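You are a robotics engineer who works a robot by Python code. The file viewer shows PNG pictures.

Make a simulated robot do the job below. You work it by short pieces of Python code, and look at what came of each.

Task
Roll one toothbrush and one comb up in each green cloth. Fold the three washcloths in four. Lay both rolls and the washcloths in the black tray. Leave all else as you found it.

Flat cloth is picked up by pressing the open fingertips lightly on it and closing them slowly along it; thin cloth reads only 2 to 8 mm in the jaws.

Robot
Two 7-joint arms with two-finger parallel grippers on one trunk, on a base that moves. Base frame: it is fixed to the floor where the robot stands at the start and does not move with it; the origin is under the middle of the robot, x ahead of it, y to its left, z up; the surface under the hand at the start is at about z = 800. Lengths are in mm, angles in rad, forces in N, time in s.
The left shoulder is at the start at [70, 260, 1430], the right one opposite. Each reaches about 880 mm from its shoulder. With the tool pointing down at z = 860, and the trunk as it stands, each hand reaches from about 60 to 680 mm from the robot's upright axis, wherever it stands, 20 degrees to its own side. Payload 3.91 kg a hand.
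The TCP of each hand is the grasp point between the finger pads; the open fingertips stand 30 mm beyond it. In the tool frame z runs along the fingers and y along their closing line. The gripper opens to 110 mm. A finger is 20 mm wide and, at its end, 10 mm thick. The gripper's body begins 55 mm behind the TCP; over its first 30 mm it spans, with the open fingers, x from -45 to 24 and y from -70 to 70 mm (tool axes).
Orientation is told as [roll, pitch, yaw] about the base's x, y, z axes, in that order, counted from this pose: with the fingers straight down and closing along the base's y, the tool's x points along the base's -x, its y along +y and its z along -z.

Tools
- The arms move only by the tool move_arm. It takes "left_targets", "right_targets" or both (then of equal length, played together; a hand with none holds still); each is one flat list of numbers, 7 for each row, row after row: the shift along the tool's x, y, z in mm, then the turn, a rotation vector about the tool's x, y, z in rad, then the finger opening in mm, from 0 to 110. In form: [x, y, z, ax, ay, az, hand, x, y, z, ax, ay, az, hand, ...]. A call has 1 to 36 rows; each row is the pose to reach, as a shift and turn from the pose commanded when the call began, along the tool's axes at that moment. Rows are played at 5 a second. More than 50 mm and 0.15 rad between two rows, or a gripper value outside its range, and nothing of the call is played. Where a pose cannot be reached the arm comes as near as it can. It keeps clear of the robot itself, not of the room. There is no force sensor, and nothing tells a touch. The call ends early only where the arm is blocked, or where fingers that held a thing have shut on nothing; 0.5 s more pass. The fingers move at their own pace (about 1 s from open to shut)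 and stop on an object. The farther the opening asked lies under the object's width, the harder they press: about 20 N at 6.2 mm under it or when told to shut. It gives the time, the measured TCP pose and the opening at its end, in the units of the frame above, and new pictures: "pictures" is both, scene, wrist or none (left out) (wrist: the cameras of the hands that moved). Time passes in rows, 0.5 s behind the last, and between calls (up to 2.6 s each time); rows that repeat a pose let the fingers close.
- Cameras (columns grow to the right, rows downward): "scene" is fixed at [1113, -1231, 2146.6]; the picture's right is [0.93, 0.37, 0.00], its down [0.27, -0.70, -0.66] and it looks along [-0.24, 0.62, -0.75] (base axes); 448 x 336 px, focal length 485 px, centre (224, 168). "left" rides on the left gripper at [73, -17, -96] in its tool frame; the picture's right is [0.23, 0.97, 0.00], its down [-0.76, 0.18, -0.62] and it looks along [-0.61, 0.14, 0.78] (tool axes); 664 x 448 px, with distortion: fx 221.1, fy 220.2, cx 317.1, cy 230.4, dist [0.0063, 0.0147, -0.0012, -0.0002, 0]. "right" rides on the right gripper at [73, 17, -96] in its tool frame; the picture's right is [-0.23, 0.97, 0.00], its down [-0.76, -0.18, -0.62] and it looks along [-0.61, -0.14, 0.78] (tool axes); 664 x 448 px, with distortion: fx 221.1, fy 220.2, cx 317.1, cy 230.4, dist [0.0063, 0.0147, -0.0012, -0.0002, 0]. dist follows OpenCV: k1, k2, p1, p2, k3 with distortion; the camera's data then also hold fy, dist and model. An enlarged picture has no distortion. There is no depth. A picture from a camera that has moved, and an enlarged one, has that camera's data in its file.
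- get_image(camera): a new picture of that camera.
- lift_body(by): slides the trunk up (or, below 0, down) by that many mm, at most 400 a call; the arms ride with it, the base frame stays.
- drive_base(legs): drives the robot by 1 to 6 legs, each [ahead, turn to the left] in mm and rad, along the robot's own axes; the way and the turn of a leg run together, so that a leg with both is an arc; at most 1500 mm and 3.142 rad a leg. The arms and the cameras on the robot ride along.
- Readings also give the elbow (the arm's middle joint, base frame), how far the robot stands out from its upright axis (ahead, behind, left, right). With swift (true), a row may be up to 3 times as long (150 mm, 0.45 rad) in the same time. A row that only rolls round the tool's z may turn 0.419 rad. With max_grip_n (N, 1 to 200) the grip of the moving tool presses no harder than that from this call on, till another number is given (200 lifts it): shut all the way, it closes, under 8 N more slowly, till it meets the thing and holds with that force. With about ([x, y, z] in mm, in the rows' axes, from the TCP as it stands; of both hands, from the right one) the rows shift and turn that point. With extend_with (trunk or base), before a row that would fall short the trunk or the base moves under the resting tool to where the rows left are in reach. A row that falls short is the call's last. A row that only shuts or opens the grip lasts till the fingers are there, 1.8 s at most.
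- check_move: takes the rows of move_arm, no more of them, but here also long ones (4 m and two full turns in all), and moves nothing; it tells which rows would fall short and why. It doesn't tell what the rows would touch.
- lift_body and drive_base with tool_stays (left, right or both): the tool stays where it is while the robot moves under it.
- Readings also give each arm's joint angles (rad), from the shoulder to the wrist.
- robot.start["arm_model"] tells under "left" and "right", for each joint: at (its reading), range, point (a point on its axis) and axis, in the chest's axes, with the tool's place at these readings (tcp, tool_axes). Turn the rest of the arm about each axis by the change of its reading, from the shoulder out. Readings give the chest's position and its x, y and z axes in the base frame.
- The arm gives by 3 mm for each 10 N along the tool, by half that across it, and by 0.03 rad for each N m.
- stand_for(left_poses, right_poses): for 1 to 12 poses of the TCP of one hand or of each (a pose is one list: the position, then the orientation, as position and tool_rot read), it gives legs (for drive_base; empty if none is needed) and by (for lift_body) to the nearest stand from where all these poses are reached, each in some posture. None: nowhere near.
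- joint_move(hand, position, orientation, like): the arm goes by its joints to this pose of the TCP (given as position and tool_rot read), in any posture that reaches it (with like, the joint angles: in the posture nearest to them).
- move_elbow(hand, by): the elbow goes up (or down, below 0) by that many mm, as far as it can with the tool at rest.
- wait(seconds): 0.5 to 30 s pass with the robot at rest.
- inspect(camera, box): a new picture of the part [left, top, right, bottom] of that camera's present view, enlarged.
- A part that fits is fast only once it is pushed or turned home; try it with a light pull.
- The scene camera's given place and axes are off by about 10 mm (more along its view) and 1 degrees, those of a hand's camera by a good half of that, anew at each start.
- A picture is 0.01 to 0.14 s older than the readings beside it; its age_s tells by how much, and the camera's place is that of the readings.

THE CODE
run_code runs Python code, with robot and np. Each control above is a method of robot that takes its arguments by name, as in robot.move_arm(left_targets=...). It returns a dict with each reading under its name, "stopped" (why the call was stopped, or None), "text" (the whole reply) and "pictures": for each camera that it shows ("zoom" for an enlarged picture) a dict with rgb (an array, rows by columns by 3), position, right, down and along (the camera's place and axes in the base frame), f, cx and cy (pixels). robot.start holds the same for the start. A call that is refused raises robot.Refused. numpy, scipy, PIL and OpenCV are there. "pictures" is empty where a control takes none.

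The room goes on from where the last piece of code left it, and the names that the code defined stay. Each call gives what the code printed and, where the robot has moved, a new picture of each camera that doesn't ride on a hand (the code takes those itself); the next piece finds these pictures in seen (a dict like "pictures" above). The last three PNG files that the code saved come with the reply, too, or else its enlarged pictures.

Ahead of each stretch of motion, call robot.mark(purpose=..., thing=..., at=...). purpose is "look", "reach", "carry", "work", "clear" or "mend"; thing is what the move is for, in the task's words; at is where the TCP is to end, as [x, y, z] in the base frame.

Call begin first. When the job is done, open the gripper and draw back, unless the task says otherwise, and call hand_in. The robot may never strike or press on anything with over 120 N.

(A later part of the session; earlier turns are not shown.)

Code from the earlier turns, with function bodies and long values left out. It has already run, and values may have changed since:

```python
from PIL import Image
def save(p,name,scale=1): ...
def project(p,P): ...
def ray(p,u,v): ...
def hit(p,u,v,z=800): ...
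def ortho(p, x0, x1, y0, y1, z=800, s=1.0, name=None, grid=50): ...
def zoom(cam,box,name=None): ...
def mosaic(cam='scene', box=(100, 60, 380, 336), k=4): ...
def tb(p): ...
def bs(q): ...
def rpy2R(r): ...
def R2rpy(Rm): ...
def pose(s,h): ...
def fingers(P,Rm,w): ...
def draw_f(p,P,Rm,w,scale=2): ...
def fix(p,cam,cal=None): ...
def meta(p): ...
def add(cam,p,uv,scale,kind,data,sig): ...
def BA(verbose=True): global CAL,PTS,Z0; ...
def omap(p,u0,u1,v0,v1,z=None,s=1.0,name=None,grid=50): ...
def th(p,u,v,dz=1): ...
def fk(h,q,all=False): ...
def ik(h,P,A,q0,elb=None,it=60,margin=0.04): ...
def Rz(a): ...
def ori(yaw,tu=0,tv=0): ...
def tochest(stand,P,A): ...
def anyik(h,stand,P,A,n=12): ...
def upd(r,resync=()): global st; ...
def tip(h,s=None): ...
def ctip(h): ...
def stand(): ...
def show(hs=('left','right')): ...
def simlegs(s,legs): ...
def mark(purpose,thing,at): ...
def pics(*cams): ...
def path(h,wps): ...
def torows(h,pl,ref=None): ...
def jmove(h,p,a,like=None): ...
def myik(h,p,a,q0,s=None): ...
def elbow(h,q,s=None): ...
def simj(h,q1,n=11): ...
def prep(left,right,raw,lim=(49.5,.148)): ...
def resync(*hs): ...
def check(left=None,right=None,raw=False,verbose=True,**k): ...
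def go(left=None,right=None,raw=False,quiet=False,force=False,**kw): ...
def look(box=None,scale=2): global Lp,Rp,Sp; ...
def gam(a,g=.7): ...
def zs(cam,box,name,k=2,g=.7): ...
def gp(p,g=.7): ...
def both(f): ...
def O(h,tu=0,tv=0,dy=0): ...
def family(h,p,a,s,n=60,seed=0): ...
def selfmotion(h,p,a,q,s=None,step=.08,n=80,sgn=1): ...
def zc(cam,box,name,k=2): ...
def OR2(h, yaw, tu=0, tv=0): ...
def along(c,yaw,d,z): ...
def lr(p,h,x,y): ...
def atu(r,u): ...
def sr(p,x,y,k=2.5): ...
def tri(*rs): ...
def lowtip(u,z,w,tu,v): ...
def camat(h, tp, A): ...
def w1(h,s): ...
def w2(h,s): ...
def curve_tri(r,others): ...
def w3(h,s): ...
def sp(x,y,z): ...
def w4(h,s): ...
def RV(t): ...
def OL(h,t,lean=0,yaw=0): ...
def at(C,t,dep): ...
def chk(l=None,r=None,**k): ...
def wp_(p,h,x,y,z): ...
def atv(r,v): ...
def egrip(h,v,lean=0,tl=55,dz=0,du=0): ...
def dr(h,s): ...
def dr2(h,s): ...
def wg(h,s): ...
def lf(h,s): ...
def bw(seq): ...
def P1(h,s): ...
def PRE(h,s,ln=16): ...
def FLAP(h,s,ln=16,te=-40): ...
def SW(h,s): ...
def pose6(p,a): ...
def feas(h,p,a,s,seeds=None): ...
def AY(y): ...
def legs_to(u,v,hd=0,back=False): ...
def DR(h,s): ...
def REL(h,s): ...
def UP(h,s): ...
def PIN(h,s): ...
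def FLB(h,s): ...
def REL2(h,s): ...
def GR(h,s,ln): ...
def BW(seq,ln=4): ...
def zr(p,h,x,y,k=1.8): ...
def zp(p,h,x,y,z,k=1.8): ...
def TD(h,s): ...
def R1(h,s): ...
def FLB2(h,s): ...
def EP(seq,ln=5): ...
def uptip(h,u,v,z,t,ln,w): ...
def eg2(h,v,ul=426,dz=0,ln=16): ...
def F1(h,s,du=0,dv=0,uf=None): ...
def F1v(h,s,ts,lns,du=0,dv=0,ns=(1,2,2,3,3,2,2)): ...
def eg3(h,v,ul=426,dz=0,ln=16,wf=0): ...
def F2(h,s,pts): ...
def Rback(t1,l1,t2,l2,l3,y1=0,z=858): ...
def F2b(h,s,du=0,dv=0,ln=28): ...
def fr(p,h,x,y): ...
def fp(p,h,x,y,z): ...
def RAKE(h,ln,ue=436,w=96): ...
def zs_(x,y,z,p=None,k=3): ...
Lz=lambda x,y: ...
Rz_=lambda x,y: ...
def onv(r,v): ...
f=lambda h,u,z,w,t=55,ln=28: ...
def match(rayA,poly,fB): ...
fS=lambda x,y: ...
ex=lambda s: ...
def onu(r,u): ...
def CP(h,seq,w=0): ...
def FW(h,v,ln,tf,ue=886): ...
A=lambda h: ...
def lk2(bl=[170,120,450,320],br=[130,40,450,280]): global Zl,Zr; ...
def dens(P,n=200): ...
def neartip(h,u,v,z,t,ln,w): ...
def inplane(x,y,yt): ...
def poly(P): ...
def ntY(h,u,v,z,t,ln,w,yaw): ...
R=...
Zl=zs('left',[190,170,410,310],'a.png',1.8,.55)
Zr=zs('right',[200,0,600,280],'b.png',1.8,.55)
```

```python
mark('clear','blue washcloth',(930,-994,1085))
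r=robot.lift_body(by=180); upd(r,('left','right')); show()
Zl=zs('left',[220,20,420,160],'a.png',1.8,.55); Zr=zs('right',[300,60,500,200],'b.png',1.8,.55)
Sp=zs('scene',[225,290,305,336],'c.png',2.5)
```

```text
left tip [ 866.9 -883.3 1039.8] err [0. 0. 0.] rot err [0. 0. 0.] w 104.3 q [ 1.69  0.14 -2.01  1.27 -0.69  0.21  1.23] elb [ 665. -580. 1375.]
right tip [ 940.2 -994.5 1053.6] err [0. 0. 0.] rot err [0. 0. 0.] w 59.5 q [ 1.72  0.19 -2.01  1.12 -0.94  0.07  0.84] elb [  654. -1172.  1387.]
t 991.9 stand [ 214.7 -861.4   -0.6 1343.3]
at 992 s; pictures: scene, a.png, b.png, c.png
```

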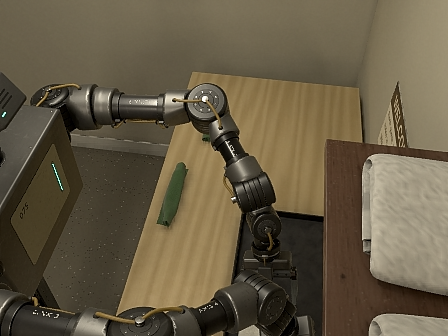

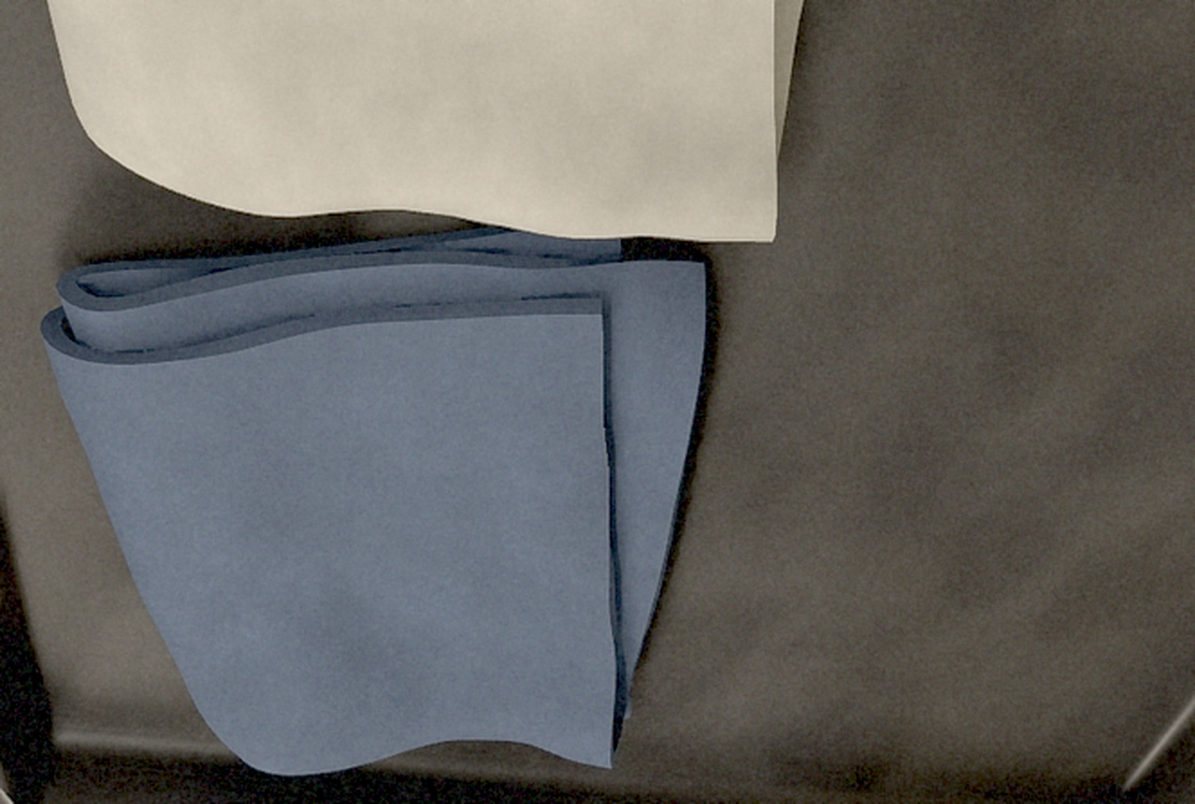

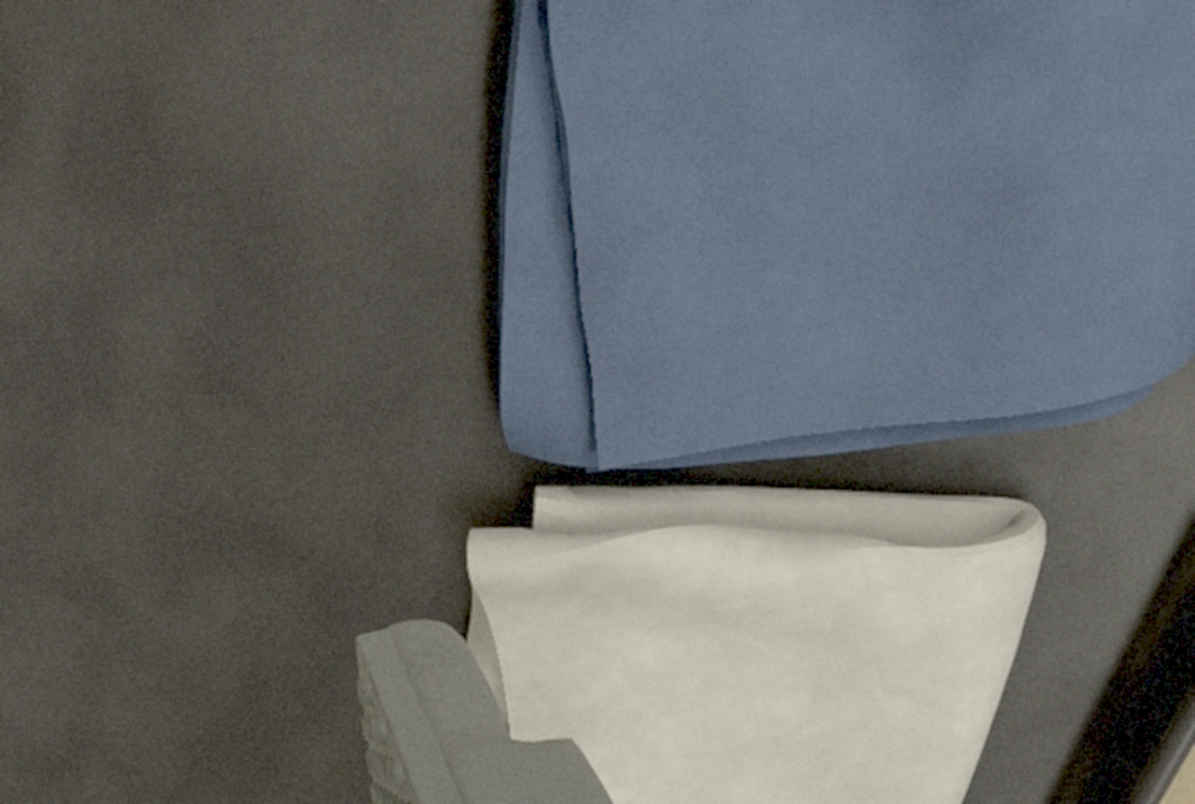

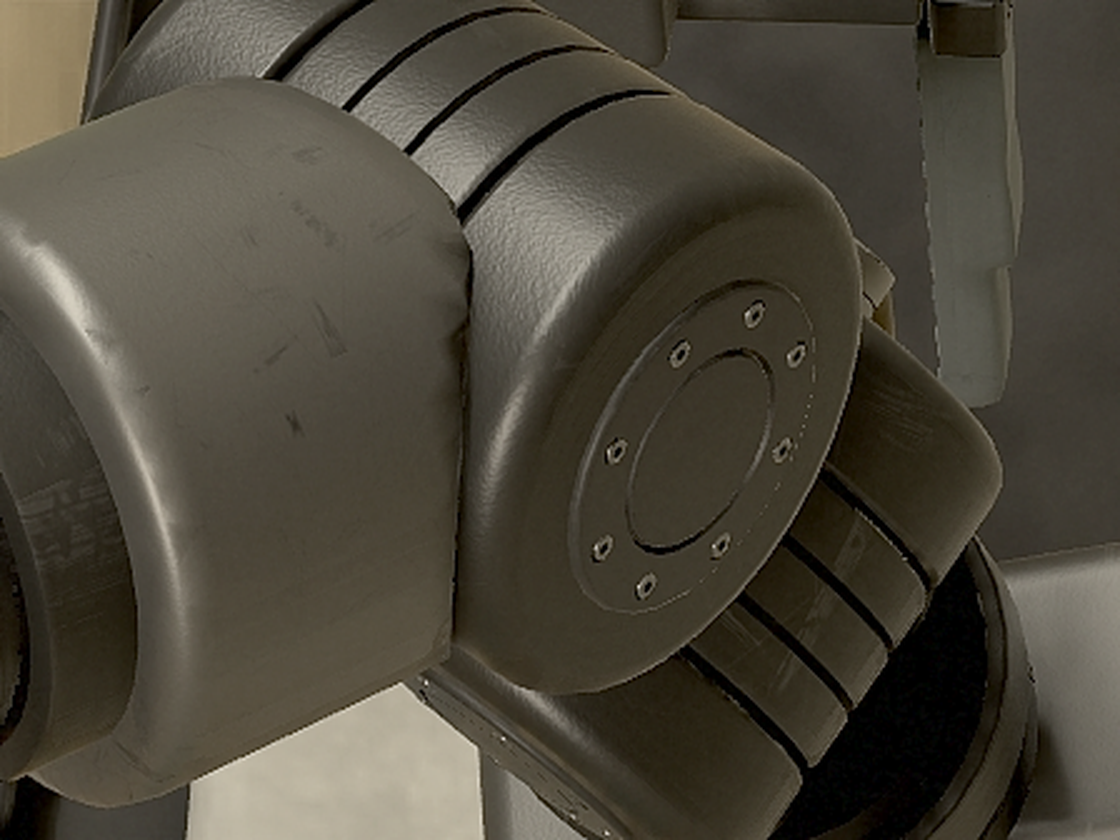

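```python
mark('reach','grey washcloth',(410,-1086,930))
L,R=both(lambda h,s:[((740,-861+s*60,1010),OL(h,35,24),66,5),((520,-861+s*43,915),OL(h,52,24),66,6)])
print(chk(L,R))
print(legs_to(136,-1086,back=True))
```

```text
(False, "11 rows: right hand would fall short: row 8, 9, 10, 11 (row 8: the arm can't take that pose from this posture; short by 7.0 mm and 0.0 rad; another posture of the arm reaches the last pose; with extend_with the robot looks for a place from which the rows are in reach)")
[[0.0, 1.2450705876127504], [-238.0108719215366, 0.0], [0.0, -1.2338715112176883]]
at 992 s; pictures: scene
```

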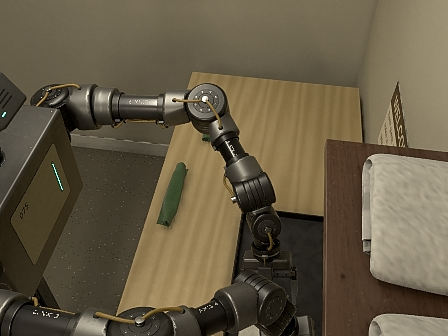

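```python
for name,f_ in dict(
 a=lambda h,s:[((740,-861+s*70,960),OL(h,25,26),66,5),((540,-861+s*45,890),OL(h,45,28),66,6)],
 b=lambda h,s:[((740,-861+s*90,980),OL(h,20,28),66,5),((600,-861+s*70,900),OL(h,30,30),66,4),((520,-861+s*45,880),OL(h,50,28),66,4)],
 c=lambda h,s:[((740,-861+s*60,1000),OL(h,35,30),66,5),((520,-861+s*43,900),OL(h,52,32),66,6)],
 d=lambda h,s:[((740,-861+s*60,940),OL(h,30,28),66,5),((560,-861+s*43,880),OL(h,45,28),66,6),((499,-861+s*41,808),OL(h,55,28),66,4)],
 ).items():
    L,R=both(f_); print(name,chk(L,R))
```

```text
a (True, '12 rows: every row is in reach')
b (True, '13 rows: every row is in reach')
c (True, '11 rows: every row is in reach')
d (True, '16 rows: every row is in reach')
at 992 s; pictures: scene
```

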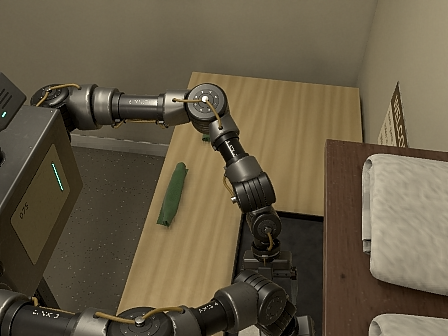

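```python
L,R=both(lambda h,s:[((740,-861+s*60,985),OL(h,32,29),66,5),((525,-861+s*43,895),OL(h,50,30),66,6)])
if not chk(L,R)[0]: L,R=both(lambda h,s:[((740,-861+s*60,1000),OL(h,35,30),66,5),((520,-861+s*43,900),OL(h,52,32),66,6)])
go(L,R)
r=robot.drive_base(legs=legs_to(136,-1086,back=True)); upd(r,('left','right')); show()
look()
```

```text
left tip [ 523.  -818.4  895.6] err [-2.  -0.4  0.6] rot err [ 0.2  0.1 -0.1] w 66.3 q [ 0.26  0.53 -1.84  2.25  1.22 -0.74 -1.24] elb [ 370. -438. 1014.]
right tip [ 525.  -904.2  895.3] err [ 0.  -0.2  0.3] rot err [ 0.2 -0.1  0.2] w 66.6 q [ 0.27  0.53 -1.83  2.24  1.16 -0.75 -1.2 ] elb [  363. -1289.  1015.]
t 995.4 stand [ 214.5 -861.3   -0.6 1345.9]
wall s 5.0
STOPPED: stopped in leg 2: the robot was blocked (the scanner: something stands in the base's way); the commanded pose is now the measured one
left tip [ 239.1 -654.4  896. ] err [0. 0. 0.] rot err [0. 0. 0.] w 66.3 q [ 0.26  0.53 -1.84  2.25  1.22 -0.75 -1.24] elb [-170. -673. 1014.]
right tip [ 320.8 -681.4  895.8] err [0. 0. 0.] rot err [0. 0. 0.] w 66.6 q [ 0.27  0.53 -1.83  2.24  1.16 -0.75 -1.2 ] elb [ 631. -960. 1015.]
t 1003.7 stand [ 177.8 -960.3   70.1 1345.9]
at 1004 s; pictures: scene, a.png, b.png
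```

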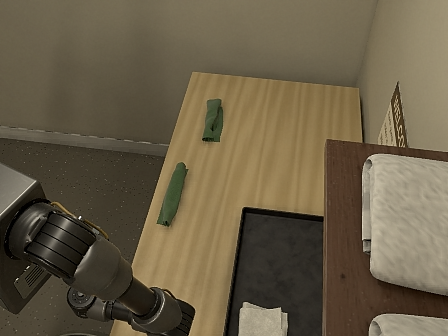

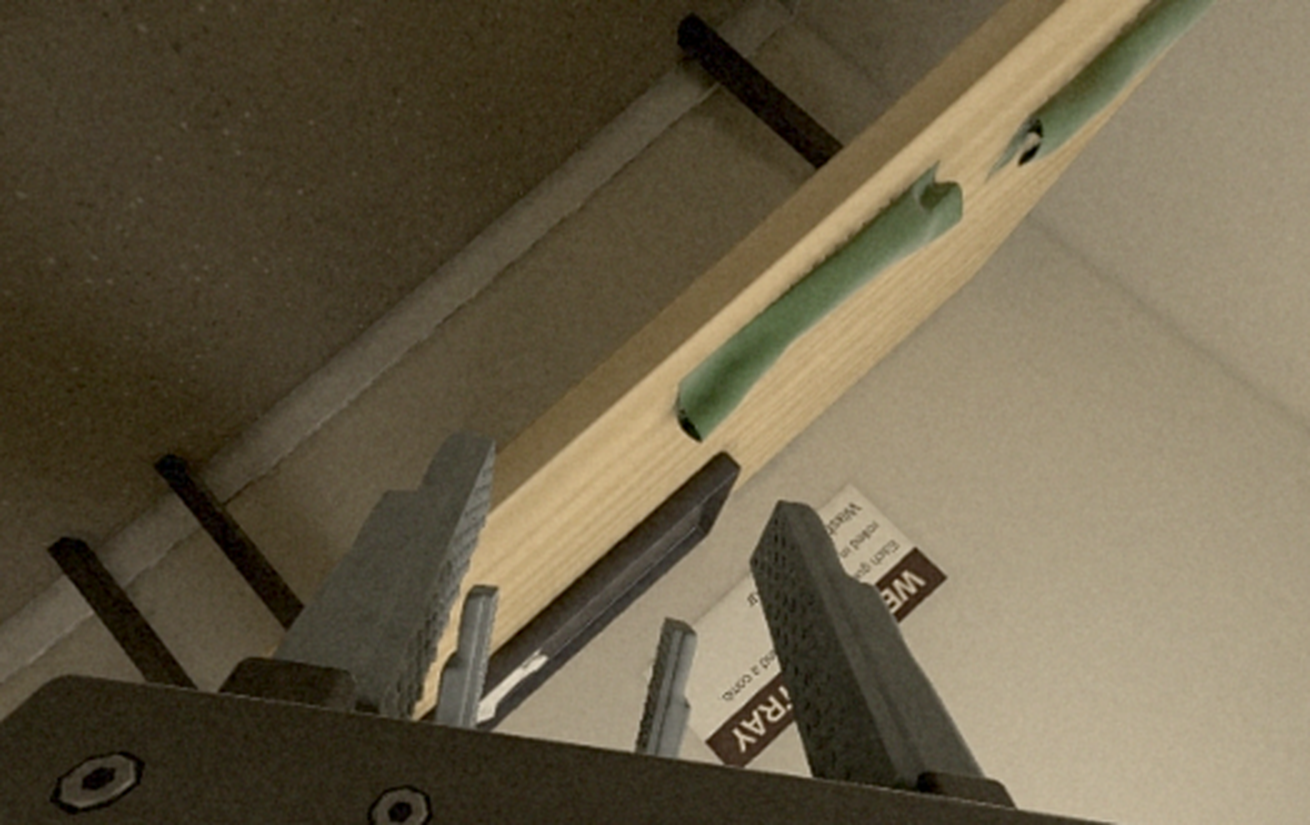

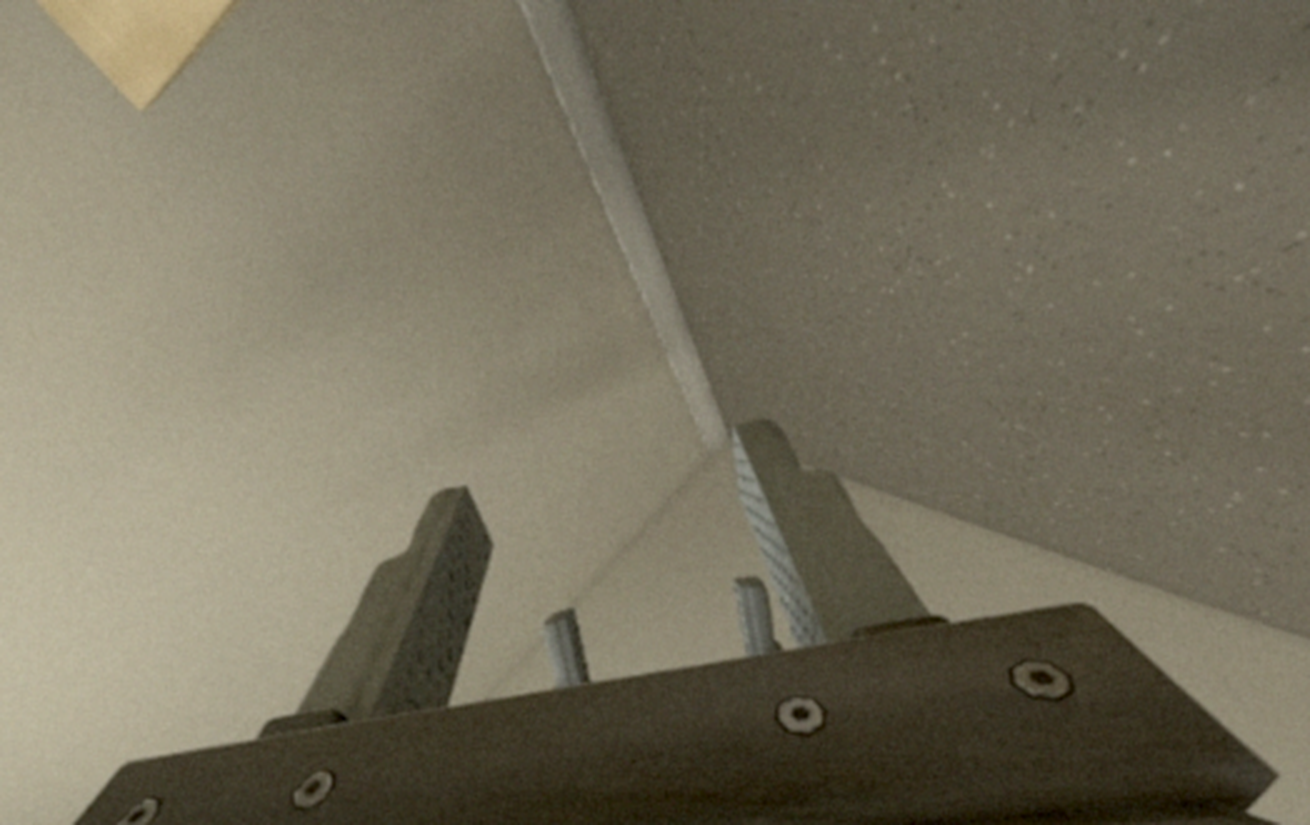

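```python
print(r['text'][:600])
print([l for l in r['text'].split('\n') if 'stand' in l or 'robot' in l])
z=zoom('left',[330,180,460,320]); Image.fromarray(gam(z['rgb'],.8)).rotate(140,expand=True).save('a.png')
Lp,Rp=pics('left','right')
Image.fromarray(gam(Lp['rgb'],.6)).resize((1328,896),Image.LANCZOS).save('b.png')
Sp=zs('scene',[0,200,200,336],'c.png',2.5,.6)
for n,(x,y) in dict(a=(690,20),b=(168,462),c=(62,545)).items(): print(n,wp_(Lp,'left',x,y,0))
```

```text
time: 1003.7
left_position: [360.0, -603.8, 912.8]
left_tool_rot: [0.939, -0.326, -0.531]
left_gripper_width: 66.3
left_joint angles: [0.265, 0.529, -1.841, 2.25, 1.216, -0.747, -1.239]
left_elbow: [-18.0, -694.0, 1014.0]
right_position: [475.5, -615.7, 912.4]
right_tool_rot: [-0.948, -0.33, -2.836]
right_gripper_width: 66.6
right_joint angles: [0.272, 0.532, -1.826, 2.238, 1.155, -0.749, -1.201]
right_elbow: [827.0, -798.0, 1015.0]
trunk travel left (down, up): [-856.0, 84.0]
robot x, y, heading: [383.8, -897.9, 1.443]
stands out: [340.0, 280.0, 500.0, 500.0]
chest position: [384.6, -897.7, 1
['robot x, y, heading: [383.8, -897.9, 1.443]', 'stands out: [340.0, 280.0, 500.0, 500.0]', "stopped in leg 2: the robot was blocked (the scanner: something stands in the base's way); the commanded pose is now the measured one"]
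a [1124.2  274.8    0. ]
b [ 1123.3 -1133.5     0. ]
c [ 1120.7 -1385.2     0. ]
at 1004 s; pictures: a.png, b.png, c.png
```

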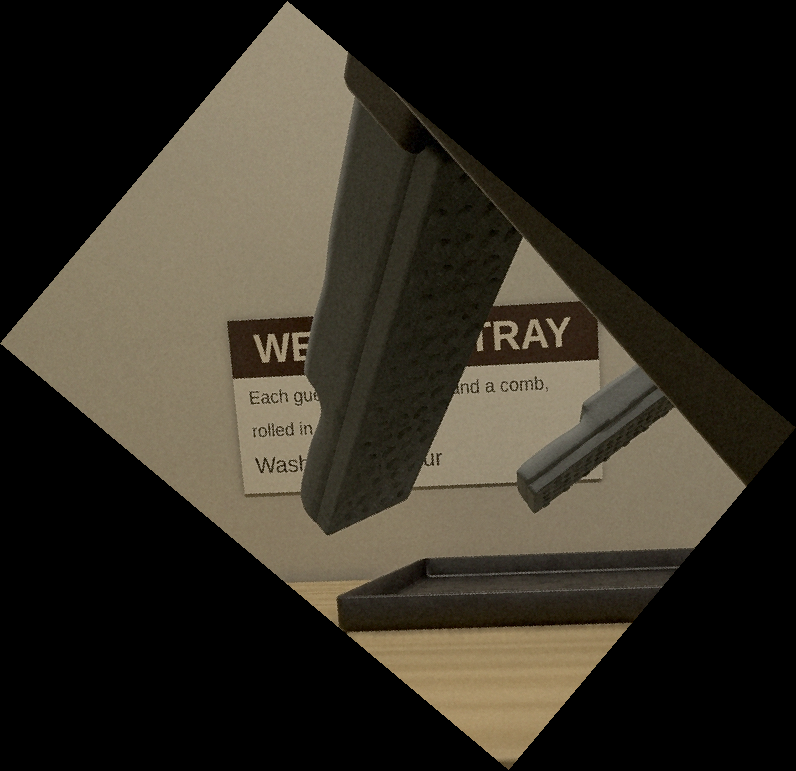

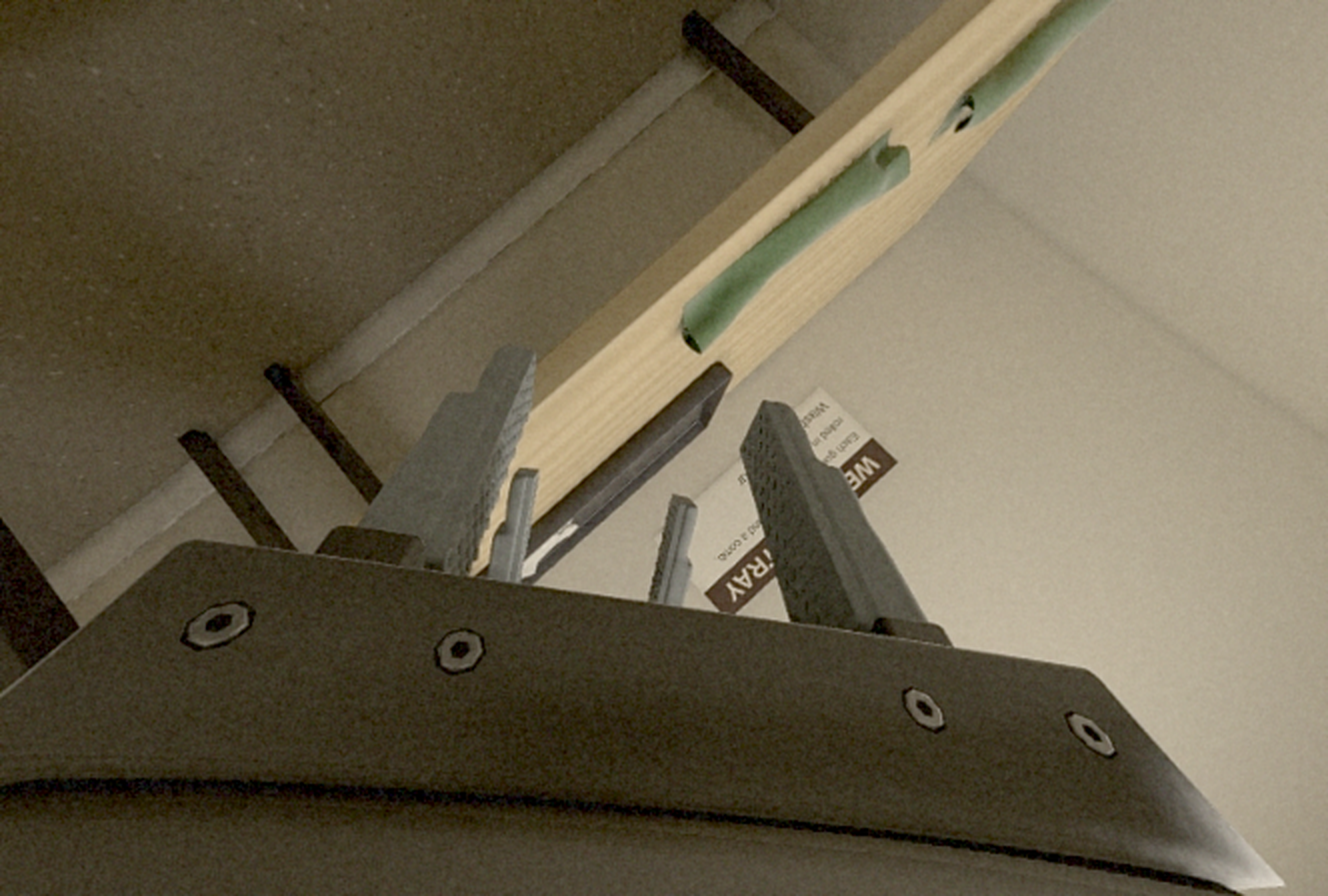

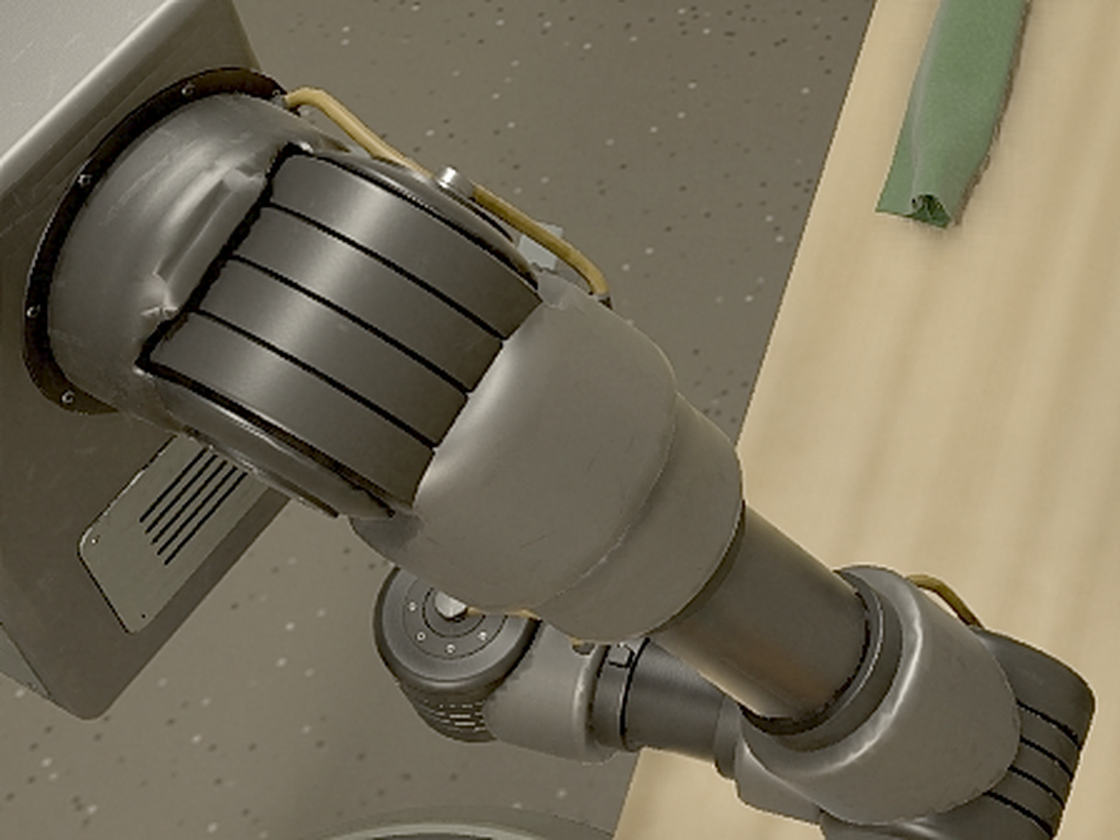

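```python
mark('reach','grey washcloth',(400,-1075,915))
lg=legs_to(104,-1072,back=True); print(lg)
r=robot.drive_base(legs=lg); upd(r,('left','right')); show()
look()
```

```text
[[0.0, -0.23694389207526534], [-133.905311151532, 0.0], [0.0, -0.9867614755122185]]
STOPPED: stopped in leg 1: the robot was blocked (the scanner: something stands in the base's way); the commanded pose is now the measured one
left tip [ 243.  -655.2  896. ] err [0. 0. 0.] rot err [0. 0. 0.] w 66.3 q [ 0.26  0.53 -1.84  2.25  1.22 -0.75 -1.24] elb [-167. -669. 1014.]
right tip [ 324.3 -683.1  895.8] err [0. 0. 0.] rot err [0. 0. 0.] w 66.6 q [ 0.27  0.53 -1.83  2.24  1.16 -0.75 -1.2 ] elb [ 631. -965. 1015.]
t 1005.9 stand [ 177.8 -960.3   69.4 1345.9]
at 1006 s; pictures: scene, a.png, b.png
```

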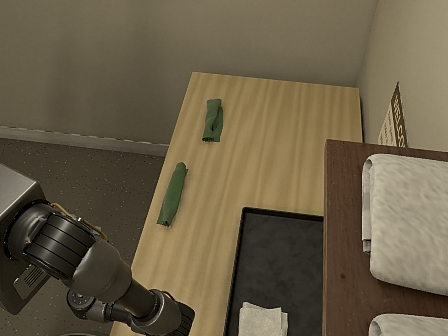

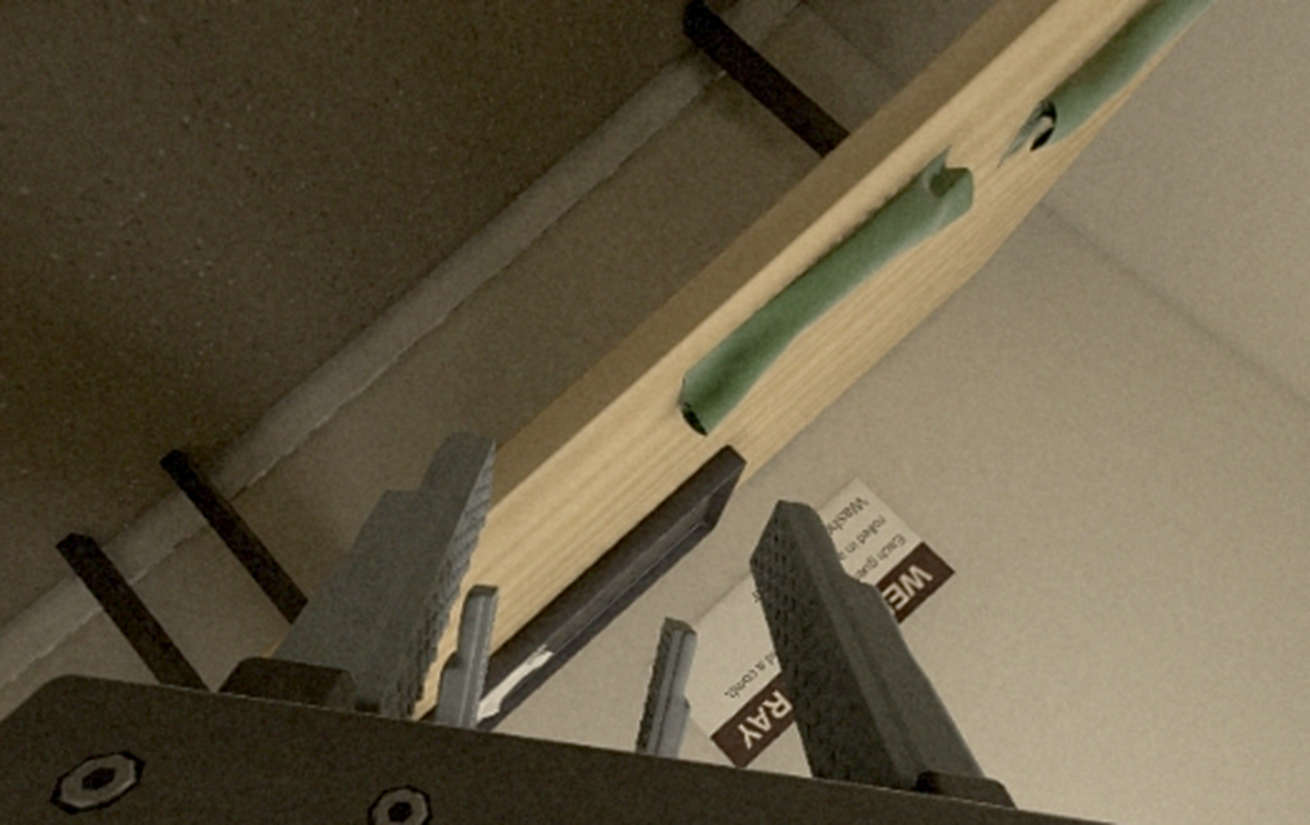

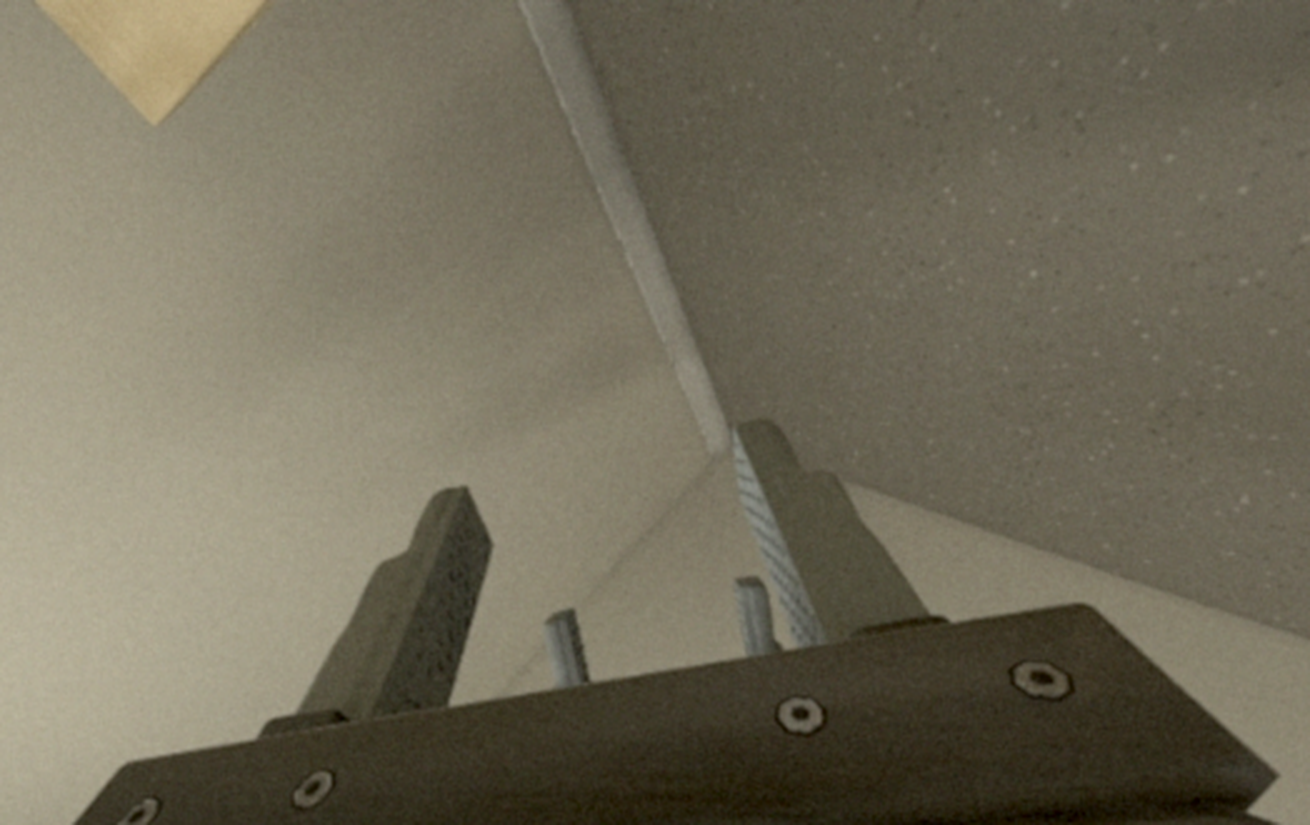

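```python
Lp,Rp=pics('left','right')
Image.fromarray(gam(Lp['rgb'],.5)).resize((1328,896),Image.LANCZOS).save('a.png')
Image.fromarray(gam(Rp['rgb'],.5)).resize((1328,896),Image.LANCZOS).save('b.png')
z=zs('left',[0,220,120,360],'c.png',1.6,.5)
print(tb(Lp['position']))
```

```text
[ 102.79 -672.86  930.5 ]
at 1006 s; pictures: a.png, b.png, c.png
```

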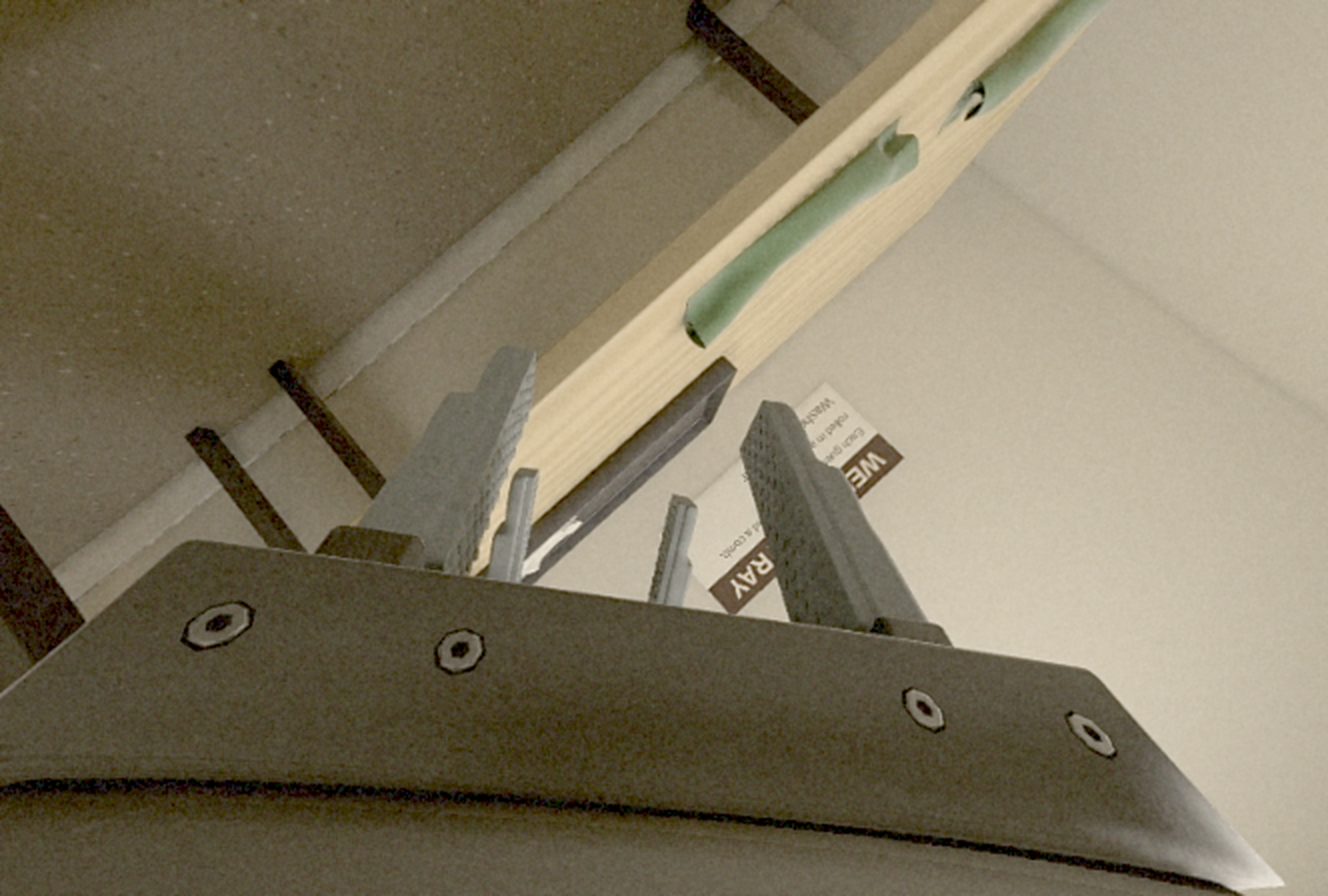

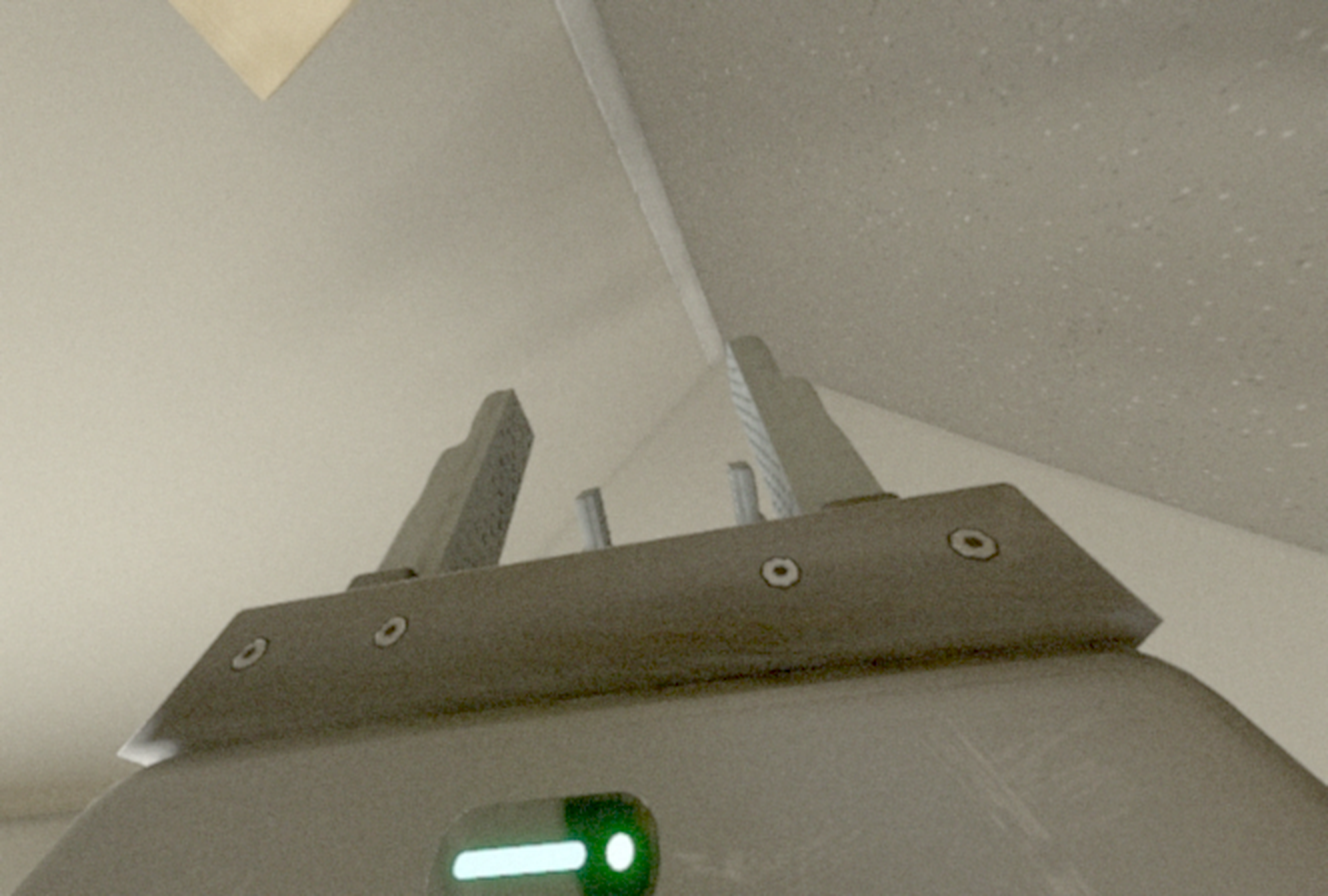

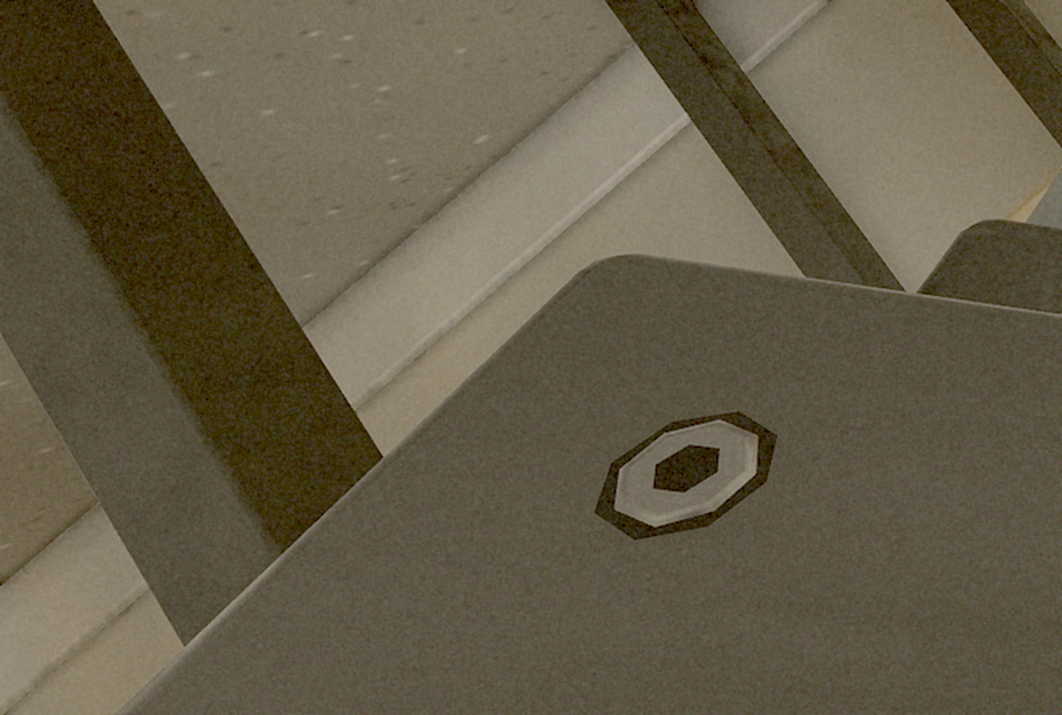

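```python
for v in (-1110,-1120):
    print([onv(zr(z,'left',x,y,1.6),v) for x,y in [(130,330),(270,540),(300,325),(380,455)]])
print([onu(zr(z,'left',x,y,1.6),450) for x,y in [(130,330),(60,430)]])
```

```text
[array([  458.1, -1110. ,   586. ]), array([  460.9, -1110. ,   673.2]), array([  499. , -1110. ,   589.3]), array([  498.5, -1110. ,   649. ])]
[array([  466. , -1120. ,   578.2]), array([  468.9, -1120. ,   667.4]), array([  507.8, -1120. ,   581.6]), array([  507.3, -1120. ,   642.7])]
[array([  450. , -1099.7,   594. ]), array([  450. , -1133.9,   604.9])]
at 1006 s; pictures: none, as the robot has not moved
```

```python
s=stand(); h0=np.radians(s[2]); p=np.array([s[0],s[1]])+70*np.array([np.cos(h0),np.sin(h0)])
d=p-np.array([97,-1072]); h1=np.arctan2(d[1],d[0])
lg=[[70.,0.],[0.,float(h1-h0)],[-float(np.linalg.norm(d)),0.],[0.,float(-h1)]]; print(lg)
r=robot.drive_base(legs=lg); upd(r,('left','right')); show()
look()
```

```text
[[70.0, 0.0], [0.0, -0.17713269043188462], [-206.24070650823165, 0.0], [0.0, -1.033970533023853]]
left tip [  402.8 -1017.7   896. ] err [0. 0. 0.] rot err [0. 0. 0.] w 66.3 q [ 0.26  0.53 -1.84  2.25  1.22 -0.75 -1.24] elb [ 231. -646. 1014.]
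right tip [  408.3 -1103.4   895.6] err [0. 0. 0.] rot err [0. 0. 0.] w 66.6 q [ 0.27  0.53 -1.82  2.24  1.15 -0.75 -1.2 ] elb [  267. -1496.  1015.]
t 1011.5 stand [   96.1 -1075.7     2.2  1345.9]
at 1011 s; pictures: scene, a.png, b.png
```

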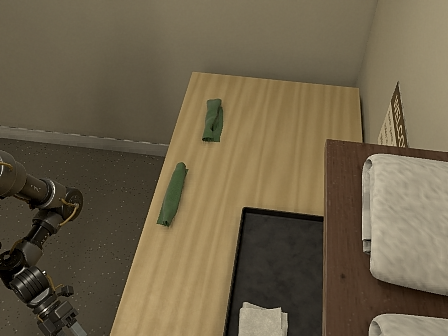

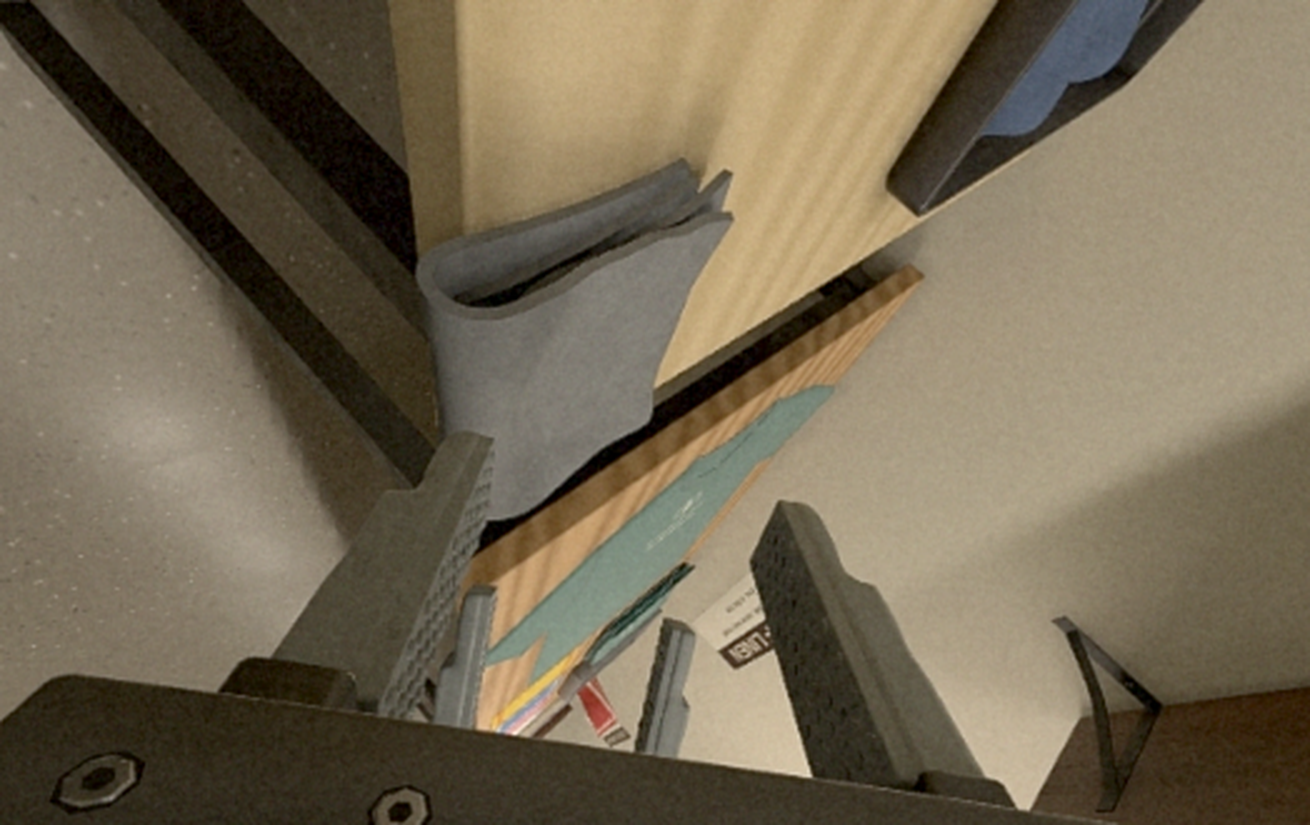

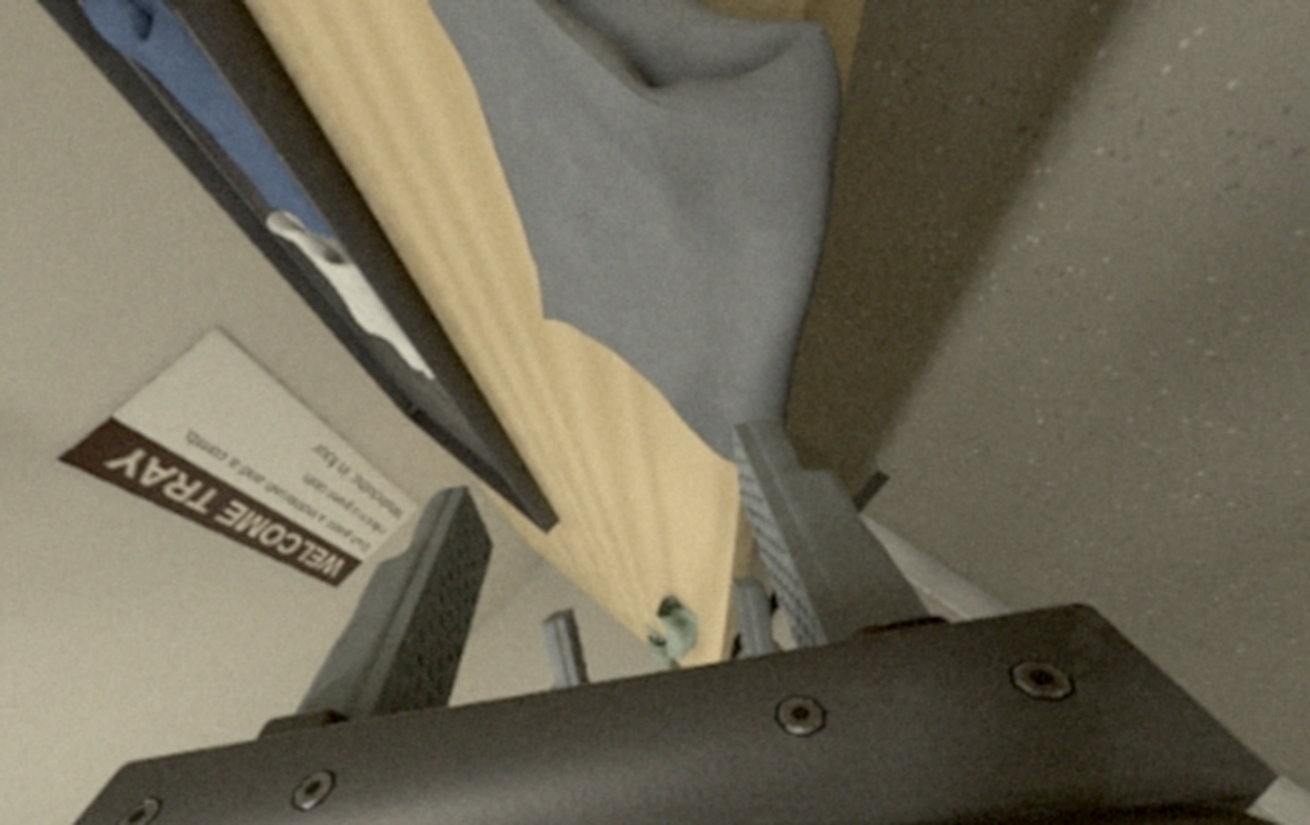

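```python
Zl=zs('left',[215,40,395,220],'a.png',2,.6); Zr=zs('right',[220,0,430,210],'b.png',2,.6)
Image.fromarray(gam(Rp['rgb'],.7)).resize((1328,896),Image.LANCZOS).save('c.png')
print('top corner',tri(lr(Lp,'left',733,218),lr(Rp,'right',543,318)))
for n,(x,y,z) in dict(L4=(685,165,802),L3=(728,175,806),apex=(417,272,815),looptop=(475,318,832)).items(): print(n,wp_(Lp,'left',x,y,z))
for n,(x,y,z) in dict(ap1=(838,100,812),ap2=(820,270,812),ap3=(788,410,812),cl=(820,28,808),top=(660,88,835)).items(): print(n,wp_(Rp,'right',x,y,z))
print('closed top',tri(lr(Lp,'left',510,518),lr(Rp,'right',660,90)),'open top',tri(lr(Lp,'left',475,318),lr(Rp,'right',735,463)))
```

```text
top corner (array([  529.1, -1029.8,   826.5]), [1.3, 1.3])
L4 [  522.3 -1023.5   802. ]
L3 [  547.6 -1031.2   806. ]
apex [  401.  -1011.3   815. ]
looptop [  405.6 -1013.6   832. ]
ap1 [  409.3 -1144.7   812. ]
ap2 [  404.8 -1106.1   812. ]
ap3 [  405.2 -1043.6   812. ]
cl [  418.4 -1152.1   808. ]
top [  436.8 -1151.9   835. ]
closed top (array([  432.3, -1152. ,   831.8]), [5.5, 5.5]) open top (array([  412.1, -1020. ,   828.3]), [2.9, 2.9])
at 1011 s; pictures: a.png, b.png, c.png
```

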